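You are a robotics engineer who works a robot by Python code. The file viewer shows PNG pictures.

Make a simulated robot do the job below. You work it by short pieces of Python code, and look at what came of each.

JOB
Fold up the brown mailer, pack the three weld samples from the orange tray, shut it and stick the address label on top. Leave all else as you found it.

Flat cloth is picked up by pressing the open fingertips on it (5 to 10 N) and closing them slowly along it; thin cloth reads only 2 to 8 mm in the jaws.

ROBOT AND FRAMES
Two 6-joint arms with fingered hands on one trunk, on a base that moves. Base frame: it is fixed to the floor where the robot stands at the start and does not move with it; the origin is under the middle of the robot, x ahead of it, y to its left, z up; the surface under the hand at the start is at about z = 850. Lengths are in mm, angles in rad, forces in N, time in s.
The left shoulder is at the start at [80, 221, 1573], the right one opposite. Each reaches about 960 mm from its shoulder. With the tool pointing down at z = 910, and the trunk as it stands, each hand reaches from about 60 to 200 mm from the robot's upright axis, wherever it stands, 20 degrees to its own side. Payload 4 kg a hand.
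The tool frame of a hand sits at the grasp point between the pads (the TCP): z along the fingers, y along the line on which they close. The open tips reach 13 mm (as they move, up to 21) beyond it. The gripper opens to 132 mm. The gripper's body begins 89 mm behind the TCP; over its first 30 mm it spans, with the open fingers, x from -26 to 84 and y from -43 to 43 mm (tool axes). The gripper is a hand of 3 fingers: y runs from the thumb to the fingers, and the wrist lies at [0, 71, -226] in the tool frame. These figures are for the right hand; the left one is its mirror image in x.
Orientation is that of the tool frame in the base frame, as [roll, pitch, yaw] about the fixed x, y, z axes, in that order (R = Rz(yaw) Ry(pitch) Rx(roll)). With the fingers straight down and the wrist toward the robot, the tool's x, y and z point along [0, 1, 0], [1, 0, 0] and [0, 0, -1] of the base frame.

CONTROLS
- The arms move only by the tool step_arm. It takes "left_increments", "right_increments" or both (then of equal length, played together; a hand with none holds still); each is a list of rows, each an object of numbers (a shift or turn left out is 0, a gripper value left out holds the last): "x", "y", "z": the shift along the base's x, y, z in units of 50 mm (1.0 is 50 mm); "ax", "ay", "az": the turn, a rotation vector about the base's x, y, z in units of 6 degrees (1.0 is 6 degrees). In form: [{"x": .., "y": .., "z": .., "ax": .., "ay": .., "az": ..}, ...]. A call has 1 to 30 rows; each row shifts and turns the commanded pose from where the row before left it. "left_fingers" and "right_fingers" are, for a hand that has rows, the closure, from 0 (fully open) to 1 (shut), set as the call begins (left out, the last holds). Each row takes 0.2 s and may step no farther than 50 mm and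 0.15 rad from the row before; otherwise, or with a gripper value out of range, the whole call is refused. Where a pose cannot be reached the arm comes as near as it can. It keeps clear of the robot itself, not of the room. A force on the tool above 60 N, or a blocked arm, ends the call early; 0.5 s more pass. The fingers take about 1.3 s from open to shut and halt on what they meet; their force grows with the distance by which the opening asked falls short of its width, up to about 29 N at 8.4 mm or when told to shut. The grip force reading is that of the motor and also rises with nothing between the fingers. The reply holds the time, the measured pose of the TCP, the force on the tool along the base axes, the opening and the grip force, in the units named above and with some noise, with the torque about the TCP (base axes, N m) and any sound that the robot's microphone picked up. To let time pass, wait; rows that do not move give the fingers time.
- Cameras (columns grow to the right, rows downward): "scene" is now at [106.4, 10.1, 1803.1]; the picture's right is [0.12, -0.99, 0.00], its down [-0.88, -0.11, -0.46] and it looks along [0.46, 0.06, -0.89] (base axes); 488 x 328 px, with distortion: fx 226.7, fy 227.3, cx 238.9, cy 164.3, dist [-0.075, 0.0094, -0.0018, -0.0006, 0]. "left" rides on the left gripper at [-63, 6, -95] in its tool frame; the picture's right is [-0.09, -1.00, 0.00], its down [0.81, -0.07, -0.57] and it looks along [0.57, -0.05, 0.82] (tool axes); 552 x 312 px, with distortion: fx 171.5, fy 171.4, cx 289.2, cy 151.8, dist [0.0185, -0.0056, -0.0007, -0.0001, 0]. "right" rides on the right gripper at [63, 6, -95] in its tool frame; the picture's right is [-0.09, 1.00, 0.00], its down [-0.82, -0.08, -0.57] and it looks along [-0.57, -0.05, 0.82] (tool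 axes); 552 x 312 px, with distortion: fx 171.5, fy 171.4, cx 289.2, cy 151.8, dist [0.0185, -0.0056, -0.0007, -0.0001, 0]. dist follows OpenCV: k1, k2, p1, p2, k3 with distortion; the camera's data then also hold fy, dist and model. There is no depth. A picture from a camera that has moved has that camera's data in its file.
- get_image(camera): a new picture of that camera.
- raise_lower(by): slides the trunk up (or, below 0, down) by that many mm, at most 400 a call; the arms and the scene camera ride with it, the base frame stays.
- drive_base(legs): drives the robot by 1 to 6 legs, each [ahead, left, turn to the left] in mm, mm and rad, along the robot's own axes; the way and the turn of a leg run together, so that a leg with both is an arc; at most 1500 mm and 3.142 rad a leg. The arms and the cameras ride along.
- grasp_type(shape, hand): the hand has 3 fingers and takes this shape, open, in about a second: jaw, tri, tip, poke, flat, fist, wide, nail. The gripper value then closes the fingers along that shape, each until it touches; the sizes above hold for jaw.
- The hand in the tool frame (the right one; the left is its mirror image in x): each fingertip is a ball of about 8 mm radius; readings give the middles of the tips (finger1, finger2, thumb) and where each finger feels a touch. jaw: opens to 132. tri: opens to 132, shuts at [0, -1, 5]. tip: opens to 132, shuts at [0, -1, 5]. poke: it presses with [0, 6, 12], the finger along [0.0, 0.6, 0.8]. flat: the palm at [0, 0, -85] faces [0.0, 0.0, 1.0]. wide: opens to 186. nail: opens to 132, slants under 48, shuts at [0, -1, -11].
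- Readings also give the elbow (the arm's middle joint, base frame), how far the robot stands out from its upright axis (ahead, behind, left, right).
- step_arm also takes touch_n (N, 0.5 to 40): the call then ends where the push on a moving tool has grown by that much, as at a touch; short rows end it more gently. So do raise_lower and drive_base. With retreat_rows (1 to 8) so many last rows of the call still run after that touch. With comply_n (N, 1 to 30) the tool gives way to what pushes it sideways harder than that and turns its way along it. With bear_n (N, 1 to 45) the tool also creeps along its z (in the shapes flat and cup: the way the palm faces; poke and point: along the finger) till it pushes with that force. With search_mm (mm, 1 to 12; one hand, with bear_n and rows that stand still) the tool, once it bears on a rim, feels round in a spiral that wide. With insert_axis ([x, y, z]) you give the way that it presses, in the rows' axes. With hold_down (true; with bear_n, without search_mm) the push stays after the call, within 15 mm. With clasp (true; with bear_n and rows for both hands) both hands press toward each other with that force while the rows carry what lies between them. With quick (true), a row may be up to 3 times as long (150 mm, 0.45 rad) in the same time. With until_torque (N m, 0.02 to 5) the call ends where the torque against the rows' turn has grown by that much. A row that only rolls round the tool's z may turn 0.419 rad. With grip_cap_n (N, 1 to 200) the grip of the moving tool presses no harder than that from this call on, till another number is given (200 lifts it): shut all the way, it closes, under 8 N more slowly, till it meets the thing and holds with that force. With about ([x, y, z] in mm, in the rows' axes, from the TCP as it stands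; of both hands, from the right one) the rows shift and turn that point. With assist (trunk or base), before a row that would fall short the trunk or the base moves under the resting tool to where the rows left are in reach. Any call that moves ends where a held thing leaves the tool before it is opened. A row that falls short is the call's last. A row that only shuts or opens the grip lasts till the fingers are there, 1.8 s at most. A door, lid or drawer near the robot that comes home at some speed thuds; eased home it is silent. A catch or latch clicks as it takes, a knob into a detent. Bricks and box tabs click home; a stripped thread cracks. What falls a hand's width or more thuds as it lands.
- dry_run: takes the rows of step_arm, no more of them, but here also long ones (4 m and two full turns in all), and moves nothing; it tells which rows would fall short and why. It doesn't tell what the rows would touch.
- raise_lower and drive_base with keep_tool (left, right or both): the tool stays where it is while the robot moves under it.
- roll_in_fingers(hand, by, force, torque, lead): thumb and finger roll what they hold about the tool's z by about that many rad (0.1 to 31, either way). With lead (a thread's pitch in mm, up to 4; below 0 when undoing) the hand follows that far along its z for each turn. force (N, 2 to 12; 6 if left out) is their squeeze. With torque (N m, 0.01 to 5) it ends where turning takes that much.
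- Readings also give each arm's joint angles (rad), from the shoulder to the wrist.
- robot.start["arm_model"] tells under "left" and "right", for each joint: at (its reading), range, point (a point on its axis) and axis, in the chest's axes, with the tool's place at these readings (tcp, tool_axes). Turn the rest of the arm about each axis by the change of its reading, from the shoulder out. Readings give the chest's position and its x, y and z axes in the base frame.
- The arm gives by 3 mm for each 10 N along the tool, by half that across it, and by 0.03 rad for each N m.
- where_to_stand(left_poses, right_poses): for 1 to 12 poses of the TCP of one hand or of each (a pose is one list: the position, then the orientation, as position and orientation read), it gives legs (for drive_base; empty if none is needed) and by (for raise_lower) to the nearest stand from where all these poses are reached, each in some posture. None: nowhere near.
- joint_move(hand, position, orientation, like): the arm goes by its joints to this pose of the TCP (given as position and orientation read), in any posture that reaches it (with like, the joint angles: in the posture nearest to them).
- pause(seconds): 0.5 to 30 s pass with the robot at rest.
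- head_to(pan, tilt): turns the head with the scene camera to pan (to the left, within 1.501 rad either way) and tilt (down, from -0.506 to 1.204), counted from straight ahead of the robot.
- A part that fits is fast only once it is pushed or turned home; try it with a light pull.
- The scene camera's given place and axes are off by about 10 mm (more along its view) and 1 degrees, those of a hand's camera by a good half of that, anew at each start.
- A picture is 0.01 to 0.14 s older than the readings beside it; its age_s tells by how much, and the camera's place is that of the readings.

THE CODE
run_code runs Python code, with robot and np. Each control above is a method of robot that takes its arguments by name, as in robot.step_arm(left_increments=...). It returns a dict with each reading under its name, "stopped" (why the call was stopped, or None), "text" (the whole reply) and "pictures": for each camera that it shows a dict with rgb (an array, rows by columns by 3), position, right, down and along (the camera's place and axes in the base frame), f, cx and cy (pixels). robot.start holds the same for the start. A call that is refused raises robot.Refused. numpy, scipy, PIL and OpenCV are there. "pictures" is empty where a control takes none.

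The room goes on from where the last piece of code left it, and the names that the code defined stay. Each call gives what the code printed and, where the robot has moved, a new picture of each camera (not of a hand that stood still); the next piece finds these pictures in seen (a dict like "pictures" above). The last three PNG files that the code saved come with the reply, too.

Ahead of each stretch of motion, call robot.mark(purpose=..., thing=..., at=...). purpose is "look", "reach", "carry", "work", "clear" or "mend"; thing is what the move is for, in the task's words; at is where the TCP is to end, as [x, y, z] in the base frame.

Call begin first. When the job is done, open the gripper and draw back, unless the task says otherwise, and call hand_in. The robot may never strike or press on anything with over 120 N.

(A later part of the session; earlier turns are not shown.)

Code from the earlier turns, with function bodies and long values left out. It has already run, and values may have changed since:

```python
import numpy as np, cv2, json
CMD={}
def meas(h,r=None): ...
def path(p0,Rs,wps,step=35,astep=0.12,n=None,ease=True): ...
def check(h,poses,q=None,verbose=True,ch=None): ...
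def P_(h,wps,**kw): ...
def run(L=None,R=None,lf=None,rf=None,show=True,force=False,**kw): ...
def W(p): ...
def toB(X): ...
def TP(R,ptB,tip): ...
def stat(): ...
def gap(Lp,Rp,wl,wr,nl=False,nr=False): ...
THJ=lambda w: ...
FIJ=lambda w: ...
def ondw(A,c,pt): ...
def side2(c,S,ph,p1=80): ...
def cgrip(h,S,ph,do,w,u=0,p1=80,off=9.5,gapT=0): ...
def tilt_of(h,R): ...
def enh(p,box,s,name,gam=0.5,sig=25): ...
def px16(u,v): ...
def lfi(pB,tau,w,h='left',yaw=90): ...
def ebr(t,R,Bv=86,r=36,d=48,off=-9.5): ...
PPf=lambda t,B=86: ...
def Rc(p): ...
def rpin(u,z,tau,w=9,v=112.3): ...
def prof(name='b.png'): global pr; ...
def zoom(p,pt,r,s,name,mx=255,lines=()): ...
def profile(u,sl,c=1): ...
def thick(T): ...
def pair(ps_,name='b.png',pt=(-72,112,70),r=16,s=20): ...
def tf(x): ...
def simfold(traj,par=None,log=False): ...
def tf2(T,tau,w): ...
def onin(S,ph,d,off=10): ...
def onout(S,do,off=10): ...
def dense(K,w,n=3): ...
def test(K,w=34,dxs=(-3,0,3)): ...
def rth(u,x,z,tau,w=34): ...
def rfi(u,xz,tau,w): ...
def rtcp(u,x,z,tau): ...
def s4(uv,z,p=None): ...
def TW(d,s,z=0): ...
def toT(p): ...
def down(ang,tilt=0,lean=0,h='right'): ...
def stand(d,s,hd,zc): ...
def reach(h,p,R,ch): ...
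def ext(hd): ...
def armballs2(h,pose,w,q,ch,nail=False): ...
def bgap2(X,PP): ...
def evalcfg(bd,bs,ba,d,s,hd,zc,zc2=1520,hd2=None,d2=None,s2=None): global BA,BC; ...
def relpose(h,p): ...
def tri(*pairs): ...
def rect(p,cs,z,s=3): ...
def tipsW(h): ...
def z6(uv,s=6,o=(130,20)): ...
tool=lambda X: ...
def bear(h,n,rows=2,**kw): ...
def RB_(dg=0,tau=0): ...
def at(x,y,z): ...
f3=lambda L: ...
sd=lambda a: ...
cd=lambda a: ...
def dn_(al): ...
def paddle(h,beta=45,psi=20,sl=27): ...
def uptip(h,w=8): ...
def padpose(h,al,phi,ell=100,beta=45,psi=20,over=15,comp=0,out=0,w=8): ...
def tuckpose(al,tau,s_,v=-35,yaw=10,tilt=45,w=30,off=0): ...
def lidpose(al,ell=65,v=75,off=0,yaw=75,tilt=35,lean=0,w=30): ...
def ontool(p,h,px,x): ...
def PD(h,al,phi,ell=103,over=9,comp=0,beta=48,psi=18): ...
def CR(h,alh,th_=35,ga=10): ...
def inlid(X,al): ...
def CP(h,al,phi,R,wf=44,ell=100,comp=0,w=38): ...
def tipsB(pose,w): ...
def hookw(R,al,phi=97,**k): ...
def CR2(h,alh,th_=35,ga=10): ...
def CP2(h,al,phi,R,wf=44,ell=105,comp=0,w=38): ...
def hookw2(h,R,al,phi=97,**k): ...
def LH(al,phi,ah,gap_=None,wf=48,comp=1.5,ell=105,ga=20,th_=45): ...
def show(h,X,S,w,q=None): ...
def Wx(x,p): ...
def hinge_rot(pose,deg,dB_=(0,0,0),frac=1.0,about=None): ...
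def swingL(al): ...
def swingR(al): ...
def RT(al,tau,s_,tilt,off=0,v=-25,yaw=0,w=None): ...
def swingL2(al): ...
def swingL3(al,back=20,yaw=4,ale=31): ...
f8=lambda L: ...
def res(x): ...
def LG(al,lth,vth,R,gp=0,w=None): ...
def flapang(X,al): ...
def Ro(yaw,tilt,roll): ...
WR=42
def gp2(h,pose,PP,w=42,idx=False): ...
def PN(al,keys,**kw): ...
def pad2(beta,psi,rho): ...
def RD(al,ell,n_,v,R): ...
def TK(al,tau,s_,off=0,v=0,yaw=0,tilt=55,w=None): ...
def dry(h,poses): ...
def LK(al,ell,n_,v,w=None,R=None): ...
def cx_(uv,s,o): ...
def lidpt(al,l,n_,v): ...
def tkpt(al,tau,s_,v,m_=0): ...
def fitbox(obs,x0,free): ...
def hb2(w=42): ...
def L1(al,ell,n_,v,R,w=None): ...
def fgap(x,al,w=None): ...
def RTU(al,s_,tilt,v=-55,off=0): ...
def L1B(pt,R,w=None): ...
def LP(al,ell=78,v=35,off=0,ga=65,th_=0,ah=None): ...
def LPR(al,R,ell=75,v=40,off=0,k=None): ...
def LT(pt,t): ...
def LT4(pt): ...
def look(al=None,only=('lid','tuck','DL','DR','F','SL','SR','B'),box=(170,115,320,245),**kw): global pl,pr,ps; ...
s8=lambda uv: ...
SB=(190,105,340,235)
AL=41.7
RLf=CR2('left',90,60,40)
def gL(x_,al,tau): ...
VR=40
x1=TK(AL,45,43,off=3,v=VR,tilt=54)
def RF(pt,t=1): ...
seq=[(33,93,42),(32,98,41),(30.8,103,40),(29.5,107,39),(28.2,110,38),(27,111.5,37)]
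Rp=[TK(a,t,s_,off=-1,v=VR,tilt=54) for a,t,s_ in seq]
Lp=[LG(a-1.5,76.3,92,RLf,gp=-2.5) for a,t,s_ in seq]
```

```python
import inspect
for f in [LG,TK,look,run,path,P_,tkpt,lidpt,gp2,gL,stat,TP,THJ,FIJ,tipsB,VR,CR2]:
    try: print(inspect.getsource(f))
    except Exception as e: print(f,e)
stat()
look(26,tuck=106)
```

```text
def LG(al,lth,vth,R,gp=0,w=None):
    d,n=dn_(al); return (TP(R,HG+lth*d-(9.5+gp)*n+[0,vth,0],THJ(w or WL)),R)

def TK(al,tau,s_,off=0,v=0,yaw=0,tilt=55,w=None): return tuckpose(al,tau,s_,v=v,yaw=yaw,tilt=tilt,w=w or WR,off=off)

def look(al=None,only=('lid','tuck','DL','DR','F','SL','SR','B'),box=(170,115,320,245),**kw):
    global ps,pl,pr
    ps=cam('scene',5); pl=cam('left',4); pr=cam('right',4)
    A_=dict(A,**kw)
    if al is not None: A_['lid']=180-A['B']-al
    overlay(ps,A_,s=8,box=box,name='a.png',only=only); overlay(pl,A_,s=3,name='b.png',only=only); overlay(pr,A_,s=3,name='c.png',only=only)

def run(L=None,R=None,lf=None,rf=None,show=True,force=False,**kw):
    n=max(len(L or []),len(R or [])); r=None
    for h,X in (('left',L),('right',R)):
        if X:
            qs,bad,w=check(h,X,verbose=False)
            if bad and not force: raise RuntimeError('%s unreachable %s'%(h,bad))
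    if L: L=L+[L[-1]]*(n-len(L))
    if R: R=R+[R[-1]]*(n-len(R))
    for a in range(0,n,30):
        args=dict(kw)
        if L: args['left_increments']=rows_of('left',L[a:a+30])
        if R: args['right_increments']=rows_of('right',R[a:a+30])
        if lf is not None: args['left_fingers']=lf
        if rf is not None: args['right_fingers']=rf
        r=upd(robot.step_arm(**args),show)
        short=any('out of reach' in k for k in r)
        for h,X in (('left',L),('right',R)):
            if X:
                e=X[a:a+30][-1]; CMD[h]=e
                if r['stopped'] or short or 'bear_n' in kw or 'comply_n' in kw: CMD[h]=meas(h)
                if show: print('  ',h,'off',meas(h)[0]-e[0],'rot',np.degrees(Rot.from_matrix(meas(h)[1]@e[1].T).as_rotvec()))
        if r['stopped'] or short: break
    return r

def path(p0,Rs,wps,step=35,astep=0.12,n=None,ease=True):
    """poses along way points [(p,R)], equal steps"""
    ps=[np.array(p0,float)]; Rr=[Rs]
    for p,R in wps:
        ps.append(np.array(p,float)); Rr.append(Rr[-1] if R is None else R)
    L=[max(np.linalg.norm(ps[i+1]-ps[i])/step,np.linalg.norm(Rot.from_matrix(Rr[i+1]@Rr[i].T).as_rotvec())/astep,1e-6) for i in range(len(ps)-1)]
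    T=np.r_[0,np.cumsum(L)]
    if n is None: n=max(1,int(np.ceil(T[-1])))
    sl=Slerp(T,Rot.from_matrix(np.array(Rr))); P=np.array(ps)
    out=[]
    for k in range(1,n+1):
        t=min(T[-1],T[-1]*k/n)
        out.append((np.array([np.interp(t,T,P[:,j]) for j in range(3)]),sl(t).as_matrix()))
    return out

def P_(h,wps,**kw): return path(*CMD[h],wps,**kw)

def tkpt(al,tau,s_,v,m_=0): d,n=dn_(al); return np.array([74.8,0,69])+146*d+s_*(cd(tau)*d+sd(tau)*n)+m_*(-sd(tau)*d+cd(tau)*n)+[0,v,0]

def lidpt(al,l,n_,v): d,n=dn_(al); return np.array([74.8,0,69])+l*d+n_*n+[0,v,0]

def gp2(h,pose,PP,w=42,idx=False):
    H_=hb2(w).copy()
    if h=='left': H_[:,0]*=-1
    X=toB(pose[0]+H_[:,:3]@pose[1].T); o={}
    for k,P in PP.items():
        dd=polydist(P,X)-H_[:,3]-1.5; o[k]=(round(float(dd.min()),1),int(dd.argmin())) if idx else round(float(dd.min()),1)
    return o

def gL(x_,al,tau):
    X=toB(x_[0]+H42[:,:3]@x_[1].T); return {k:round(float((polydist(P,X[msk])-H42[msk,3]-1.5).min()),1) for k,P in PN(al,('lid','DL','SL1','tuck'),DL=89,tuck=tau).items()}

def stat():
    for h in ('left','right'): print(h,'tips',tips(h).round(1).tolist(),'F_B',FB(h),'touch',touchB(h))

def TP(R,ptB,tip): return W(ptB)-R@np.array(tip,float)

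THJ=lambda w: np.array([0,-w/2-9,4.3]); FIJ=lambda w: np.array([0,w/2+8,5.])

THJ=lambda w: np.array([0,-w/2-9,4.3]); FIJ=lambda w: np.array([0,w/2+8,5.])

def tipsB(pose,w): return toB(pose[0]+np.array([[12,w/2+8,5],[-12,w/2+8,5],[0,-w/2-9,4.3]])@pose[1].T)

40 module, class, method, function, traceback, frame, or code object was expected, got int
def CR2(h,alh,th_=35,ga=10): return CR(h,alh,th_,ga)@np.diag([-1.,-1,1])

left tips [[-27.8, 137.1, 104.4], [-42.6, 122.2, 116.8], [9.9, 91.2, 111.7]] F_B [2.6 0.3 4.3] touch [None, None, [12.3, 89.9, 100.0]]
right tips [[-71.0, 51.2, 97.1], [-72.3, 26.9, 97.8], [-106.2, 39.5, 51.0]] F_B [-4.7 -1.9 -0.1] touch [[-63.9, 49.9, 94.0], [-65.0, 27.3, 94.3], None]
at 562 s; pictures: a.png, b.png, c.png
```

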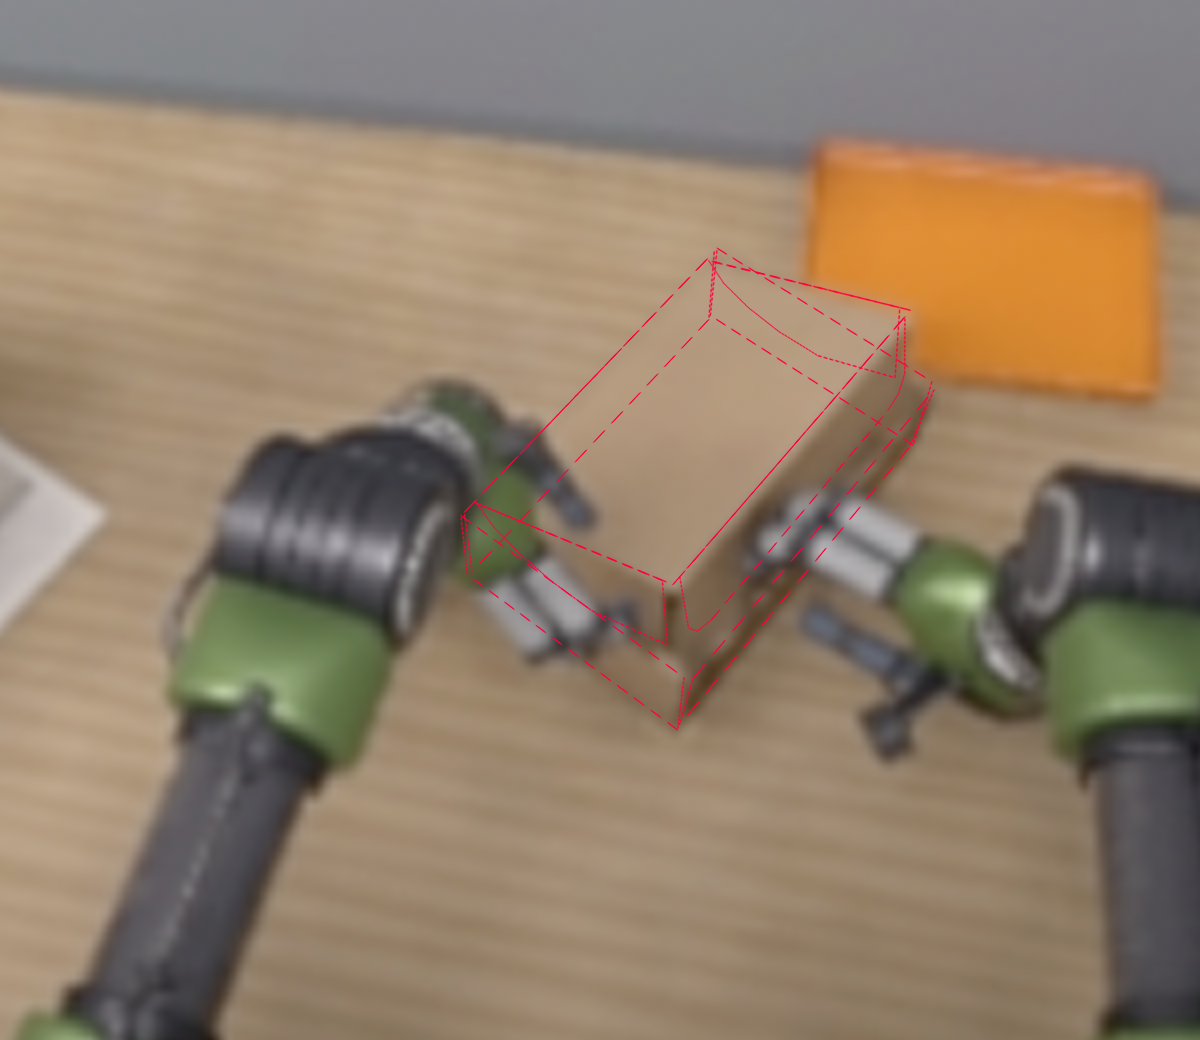

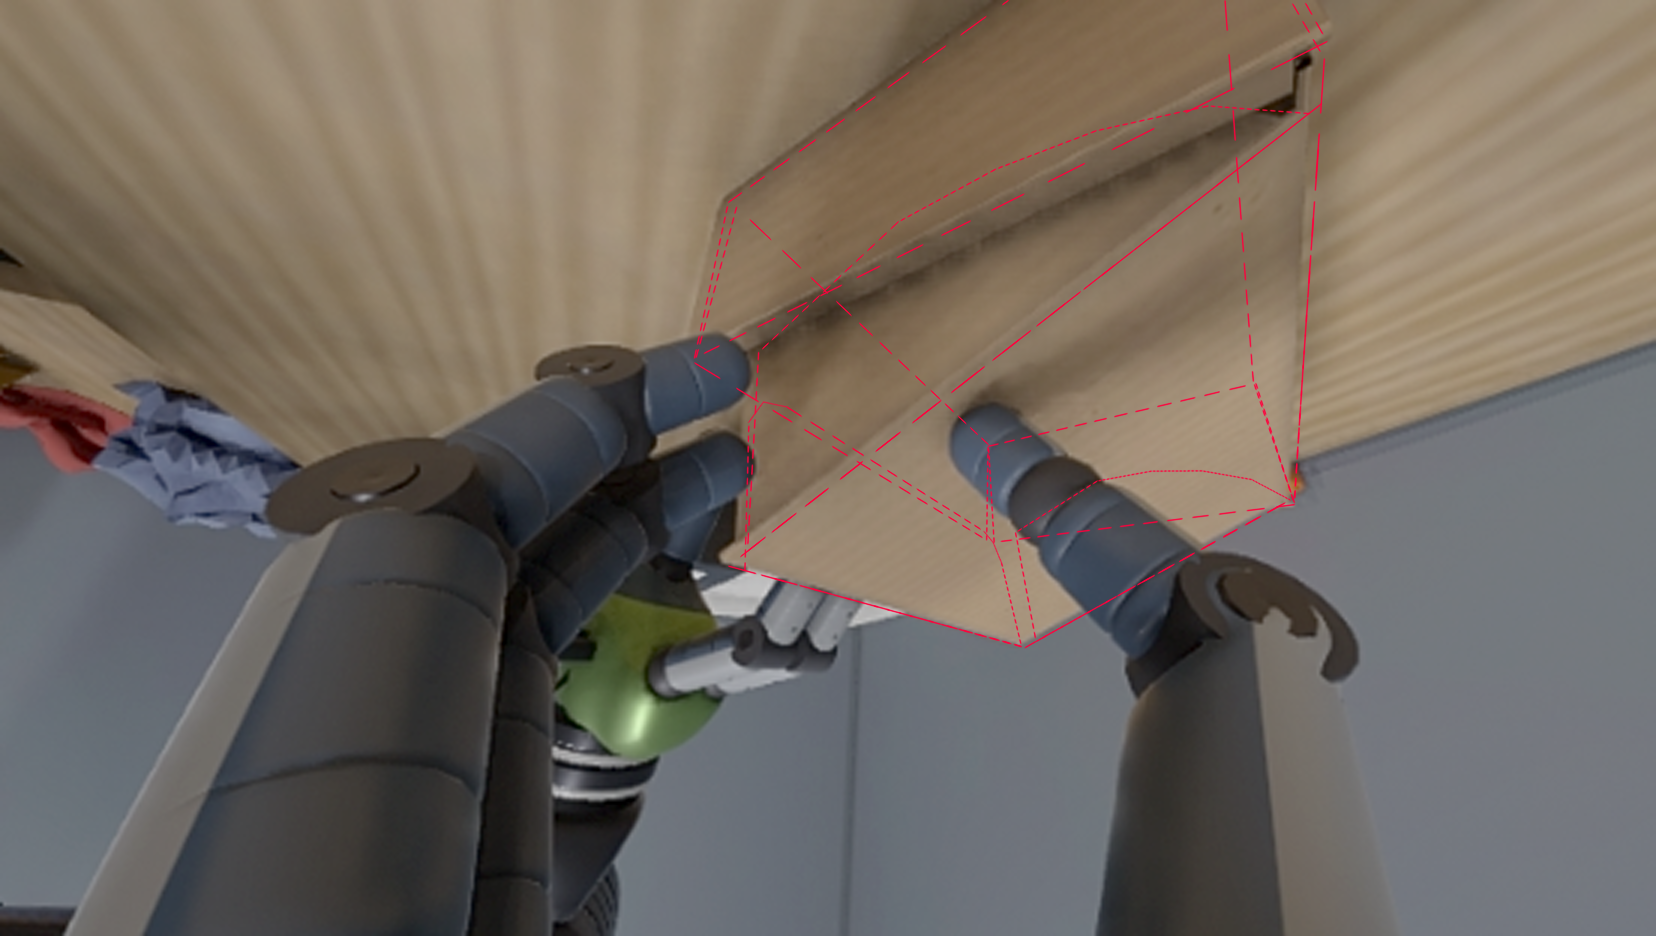

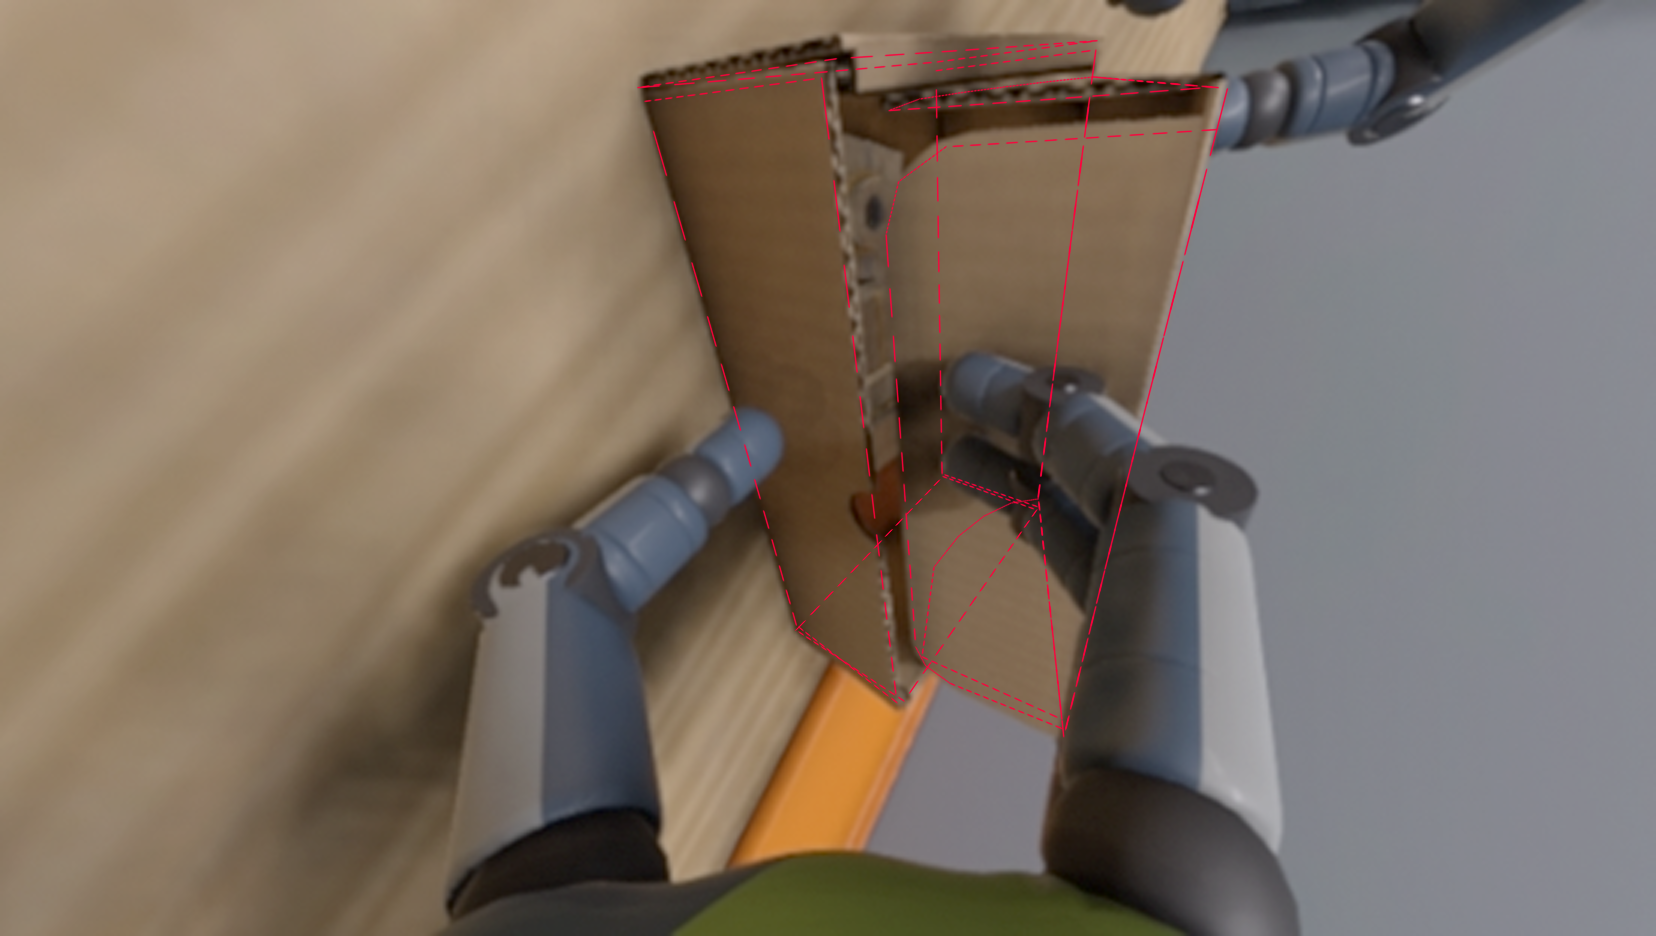

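```python
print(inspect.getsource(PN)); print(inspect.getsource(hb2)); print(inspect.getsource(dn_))
pR,RR=CMD['right']; mR=meas('right')
print(toB(pR),toB(mR[0]),tipsB(CMD['right'],42))
for al,tau,du,dz in [(26,106,0,0),(22,104,-2.5,-4.5),(18,101,-5,-9),(15,98,-8,-11)]:
    p=(W(toB(mR[0])+[du,0,dz]),mR[1])
    print(al,tipsB(p,42).round(1).tolist(),gp2('right',p,PN(al,('lid','tuck','F'),tuck=tau),idx=True),'tip',tkpt(al,tau,62,0).round(1),'gap',gap(LG(al-.5,76.3,92,RLf,gp=-2.5),p,42,42))
```

```text
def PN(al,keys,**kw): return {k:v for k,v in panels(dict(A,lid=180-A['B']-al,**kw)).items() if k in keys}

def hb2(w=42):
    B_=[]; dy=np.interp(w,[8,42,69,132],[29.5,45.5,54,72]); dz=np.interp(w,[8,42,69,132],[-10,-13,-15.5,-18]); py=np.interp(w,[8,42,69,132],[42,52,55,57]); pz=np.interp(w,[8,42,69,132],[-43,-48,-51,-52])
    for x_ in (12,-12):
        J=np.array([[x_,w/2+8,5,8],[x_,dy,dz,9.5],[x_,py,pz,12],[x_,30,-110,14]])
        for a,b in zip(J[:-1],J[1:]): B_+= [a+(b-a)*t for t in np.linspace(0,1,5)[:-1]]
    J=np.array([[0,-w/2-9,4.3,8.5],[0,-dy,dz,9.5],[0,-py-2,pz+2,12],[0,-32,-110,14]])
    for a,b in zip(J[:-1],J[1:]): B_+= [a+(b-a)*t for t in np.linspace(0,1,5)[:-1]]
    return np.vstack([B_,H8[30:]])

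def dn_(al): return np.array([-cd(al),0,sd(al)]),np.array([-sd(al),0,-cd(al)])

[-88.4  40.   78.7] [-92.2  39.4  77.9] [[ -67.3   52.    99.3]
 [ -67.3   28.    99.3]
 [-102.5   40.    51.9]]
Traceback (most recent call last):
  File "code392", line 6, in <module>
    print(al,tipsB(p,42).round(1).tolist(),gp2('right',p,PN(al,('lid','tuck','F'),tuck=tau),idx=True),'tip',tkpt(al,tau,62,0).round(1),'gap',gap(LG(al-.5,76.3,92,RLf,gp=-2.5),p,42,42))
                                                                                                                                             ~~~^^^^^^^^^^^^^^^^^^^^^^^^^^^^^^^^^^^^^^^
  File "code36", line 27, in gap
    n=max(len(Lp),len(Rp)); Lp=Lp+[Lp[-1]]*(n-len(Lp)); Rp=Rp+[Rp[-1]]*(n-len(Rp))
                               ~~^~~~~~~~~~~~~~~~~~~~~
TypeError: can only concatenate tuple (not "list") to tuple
at 562 s; pictures: none, as the robot has not moved
```

```python
for al,tau,du,dz in [(26,106,0,0),(22,104,-2.5,-4.5),(18,101,-5,-9),(15,98,-8,-11)]:
    p=(W(toB(mR[0])+[du,0,dz]),mR[1])
    print(al,tipsB(p,42).round(1).tolist(),gp2('right',p,PN(al,('lid','tuck','F'),tuck=tau),idx=True),'tip',tkpt(al,tau,62,0).round(1),'gap',gap([LG(al-.5,76.3,92,RLf,gp=-2.5)],[p],42,42))
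```

```text
26 [[-71.0, 51.2, 98.4], [-71.1, 27.2, 98.4], [-106.4, 39.5, 51.1]] {'F': (18.8, 24), 'lid': (11.2, 4), 'tuck': (-1.1, 0)} tip [-67.2   0.   71.9] gap [60]
22 [[-73.5, 51.2, 93.9], [-73.6, 27.2, 93.9], [-108.9, 39.5, 46.6]] {'F': (17.0, 12), 'lid': (7.7, 4), 'tuck': (-0.8, 0)} tip [-69.2   0.   62.3] gap [60]
18 [[-76.0, 51.2, 89.4], [-76.1, 27.2, 89.4], [-111.4, 39.5, 42.1]] {'F': (12.2, 12), 'lid': (5.8, 4), 'tuck': (-0.6, 0)} tip [-71.6   0.   52.6] gap [60]
15 [[-79.0, 51.2, 87.4], [-79.1, 27.2, 87.4], [-114.4, 39.5, 40.1]] {'F': (10.0, 12), 'lid': (5.9, 3), 'tuck': (0.9, 0)} tip [-73.8   0.   45.2] gap [60]
at 562 s; pictures: none, as the robot has not moved
```

```python
b0=toB(CMD['right'][0]); RR=CMD['right'][1]
L=[];R=[]
for k,al in enumerate(np.linspace(25.5,17.5,7)[1:]):
    t=(k+1)/6
    L.append(LG(al,76.3,92,RLf,gp=-2.5)); R.append((W(b0+[-5.5*t,0,-9*t]),RR))
robot.mark(purpose='work',thing='mailer lid and tuck flap',at=L[-1][0].tolist())
r=run(L=L,R=R)
stat(); look(18,tuck=101,box=SB)
```

```text
t=563.8 stop=None
 l p=[664.8, 168.5, 956.7] F=[0.2, 4.4, 7.8] T=[0.16, -0.26, 0.12] w=41.6 g=0.0
 r p=[705.7, 67.5, 918.2] F=[-1.4, -5.7, -2.1] T=[0.03, -0.04, -0.01] w=41.6 g=0.1
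  left_touch: [None, None, [-4.7, -33.2, 13.7]]
  right_touch: [[10.5, 33.1, 12.1], [-11.4, 33.0, 12.7], None]
  left joints allow a turn about the tool's z of: [0.349, -5.76]
  right joints allow a turn about the tool's z of: [4.363, -1.396]
   left off [1.  2.1 4.5] rot [ 0.2 -0.6  0.2]
   right off [-0.9 -2.3 -1.4] rot [-0.3  0.3 -0.3]
left tips [[-30.8, 137.0, 96.1], [-45.7, 122.2, 108.4], [6.6, 91.7, 103.1]] F_B [4.2 1.3 7.8] touch [None, None, [8.6, 89.2, 93.0]]
right tips [[-74.4, 52.0, 88.8], [-74.9, 27.9, 88.6], [-110.5, 40.2, 41.5]] F_B [-5.8 -0.6 -2.1] touch [[-66.9, 50.3, 87.8], [-66.6, 28.4, 87.3], None]
at 564 s; pictures: scene, right, left, a.png, b.png, c.png
```

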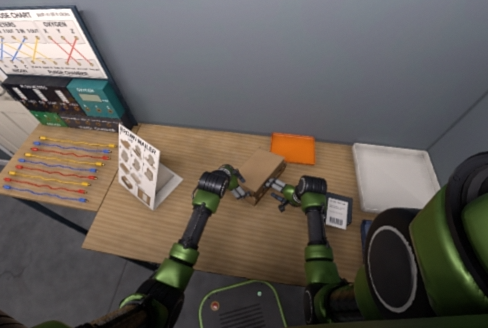

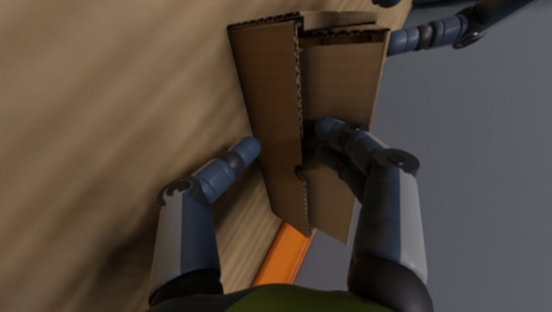

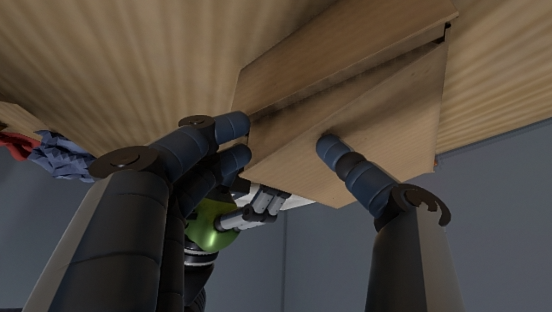

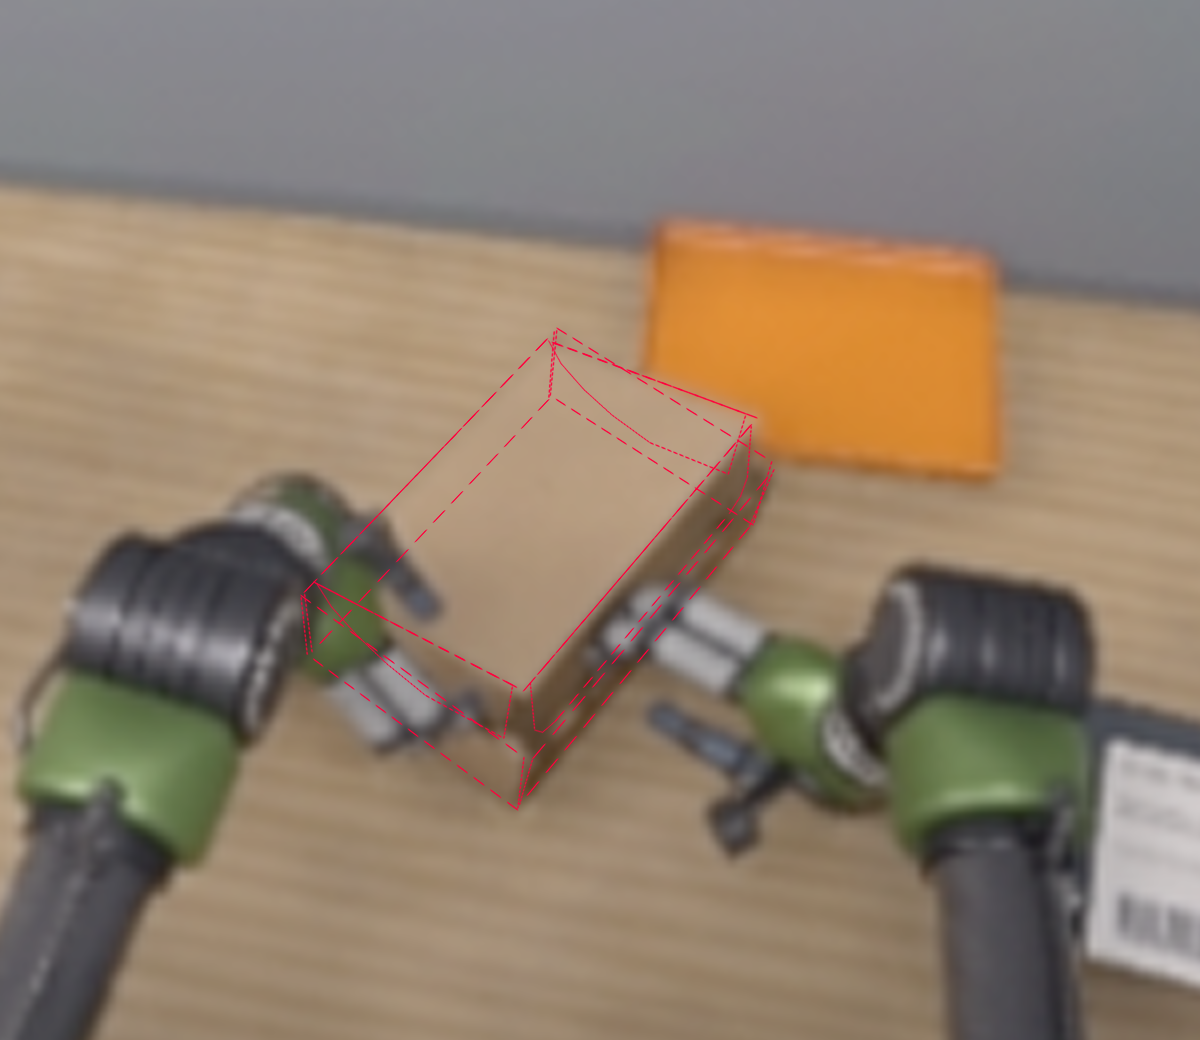

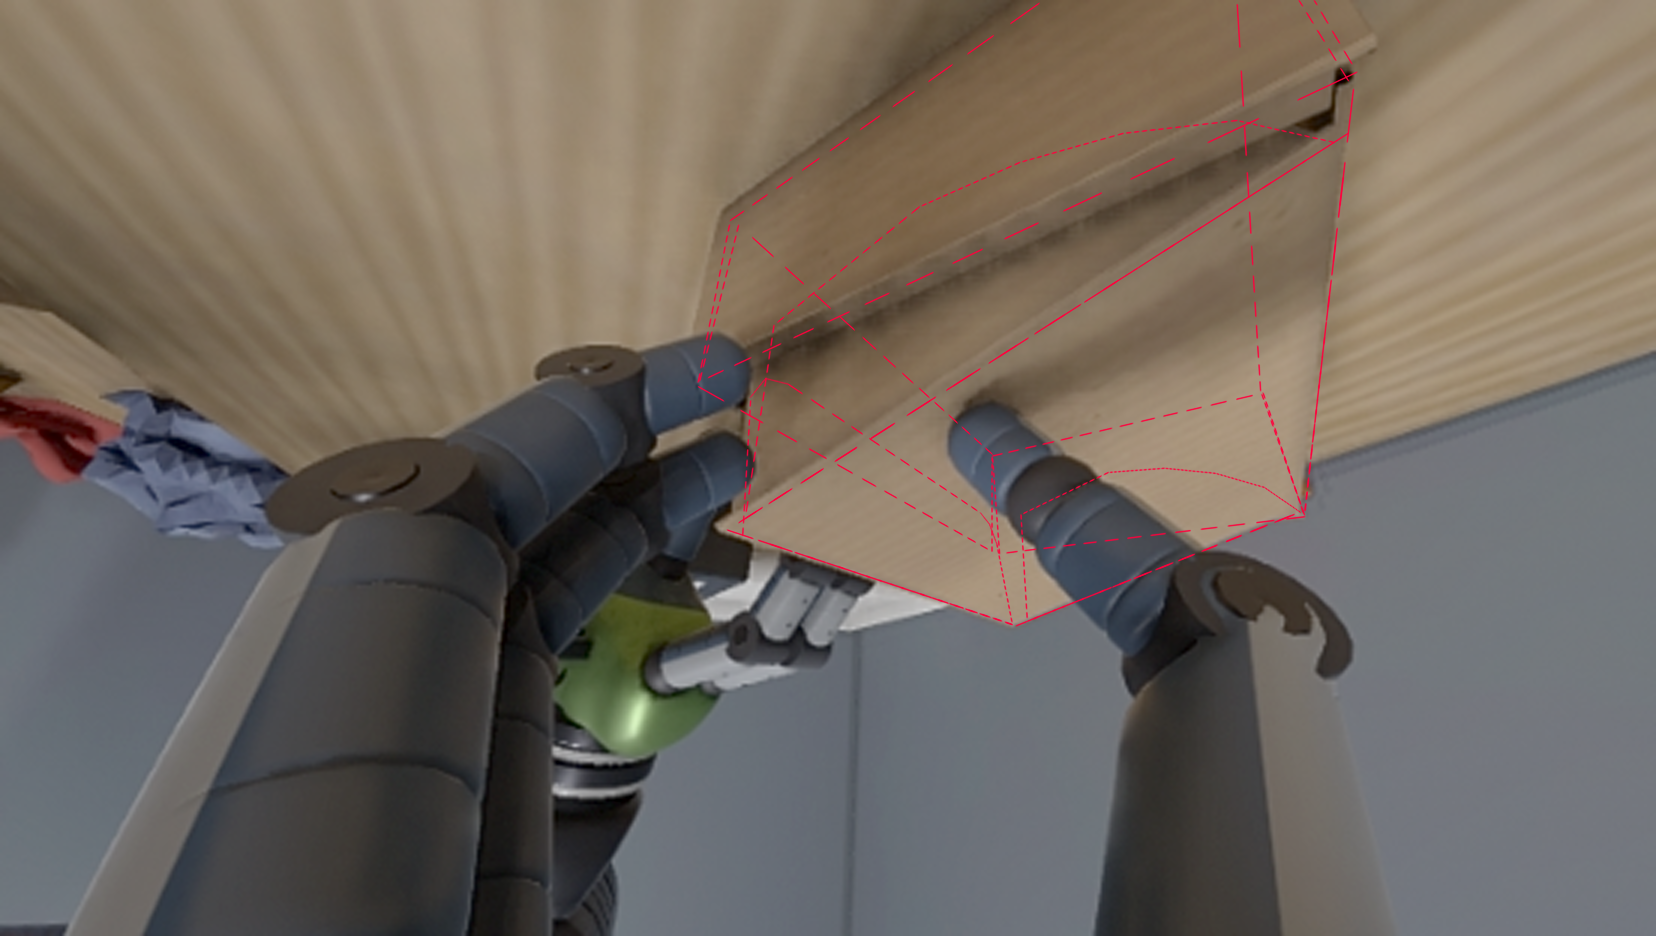

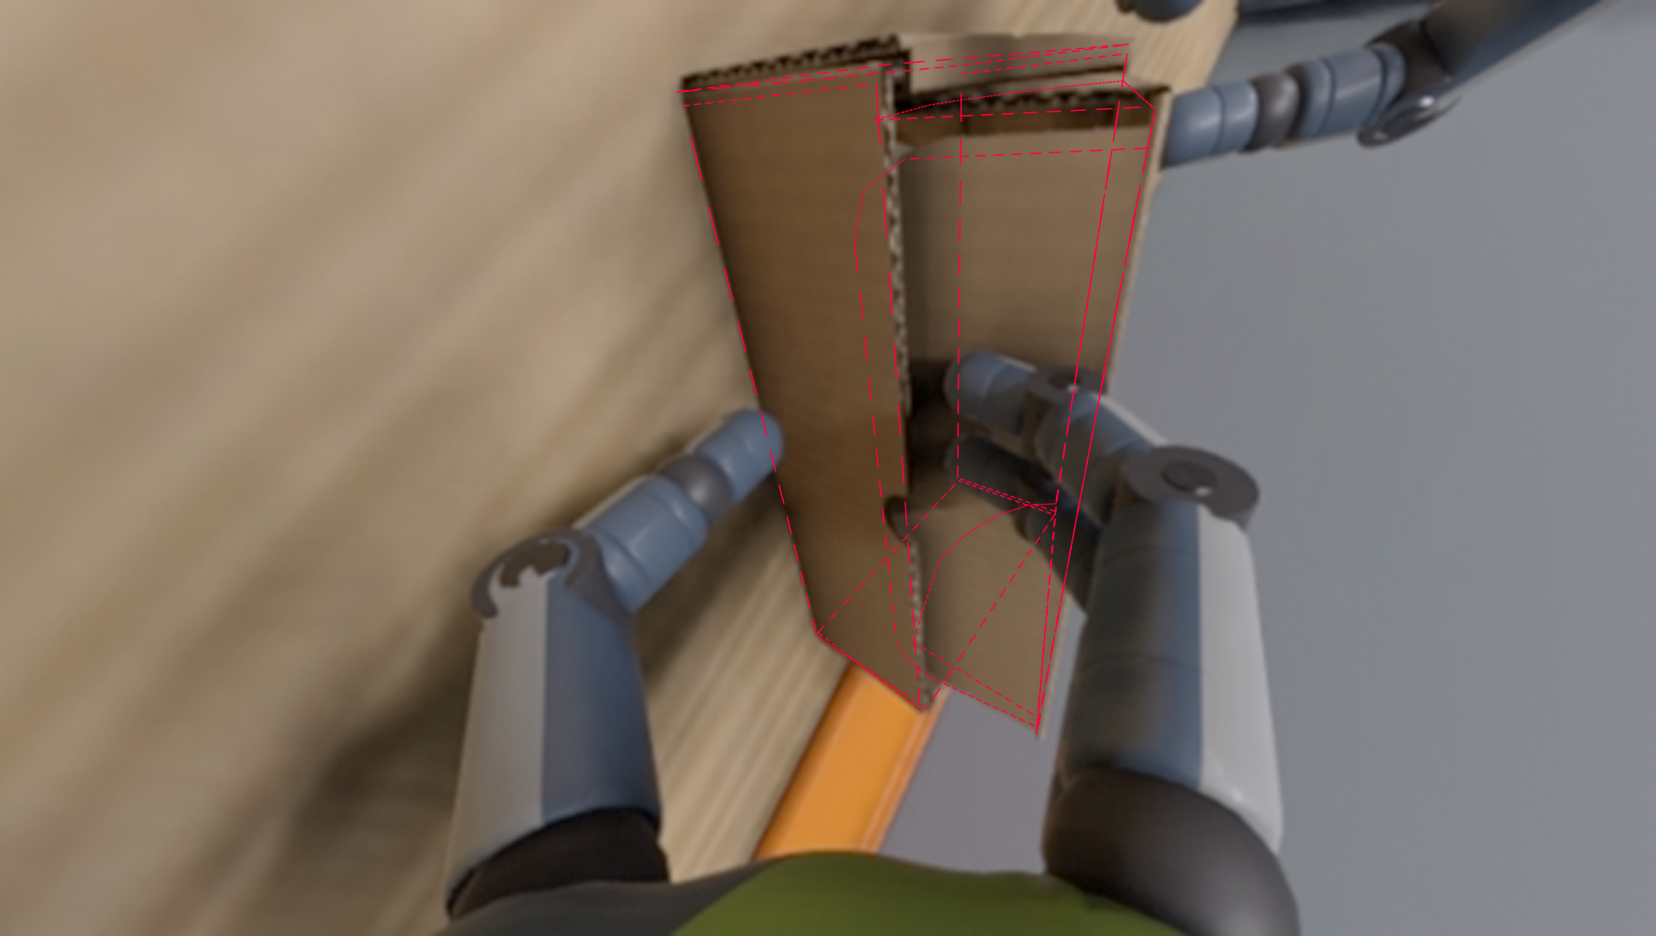

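```python
b0=toB(CMD['right'][0]); RR=CMD['right'][1]
als=[17,16,14.5,13,11.5,10,8.5,7,5.5]
offs=[(-3,0),(-8,0),(-14,1),(-20,3),(-26,6),(-31,10),(-35,14),(-38,17),(-40,20)]
L=[LG(al,77,92,RLf,gp=-2.5) for al in als]; R=[(W(b0+[du,0,dz]),RR) for du,dz in offs]
print(dry('right',R))
robot.mark(purpose='work',thing='mailer lid',at=L[-1][0].tolist())
r=run(L=L,R=R)
stat(); look(7,tuck=92,box=SB)
```

```text
every row is in reach
right fingertips at the last pose, as now bent (base frame): [[690.0, 54.0, 960.0], [712.0, 46.0, 960.0], [689.0, 17.0, 913.0]]
None
t=566.2 stop=None
 l p=[662.9, 162.1, 940.9] F=[0.3, 2.8, 4.0] T=[0.06, -0.09, 0.07] w=42.5 g=0.1
 r p=[694.4, 29.7, 938.7] F=[-0.7, -0.1, 0.6] T=[0.01, -0.03, -0.02] w=42.4 g=0.0
  left_touch: [None, None, [-5.0, -32.0, 13.6]]
  left joints allow a turn about the tool's z of: [0.349, -5.76]
  right joints allow a turn about the tool's z of: [4.363, -1.222]
   left off [0.9 0.7 3.9] rot [ 0.1 -0.3  0.1]
   right off [ 1.4 -2.5 -0.9] rot [-0.2  0.1 -0.2]
left tips [[-37.5, 136.7, 80.4], [-52.3, 121.8, 92.8], [-0.2, 91.3, 87.1]] F_B [2.7 0.7 4. ] touch [None, None, [1.2, 89.8, 76.9]]
right tips [[-113.9, 50.0, 109.3], [-114.3, 25.9, 109.1], [-149.8, 37.9, 61.9]] F_B [-0.3  0.6  0.6] touch None
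at 566 s; pictures: scene, right, left, a.png, b.png, c.png
```

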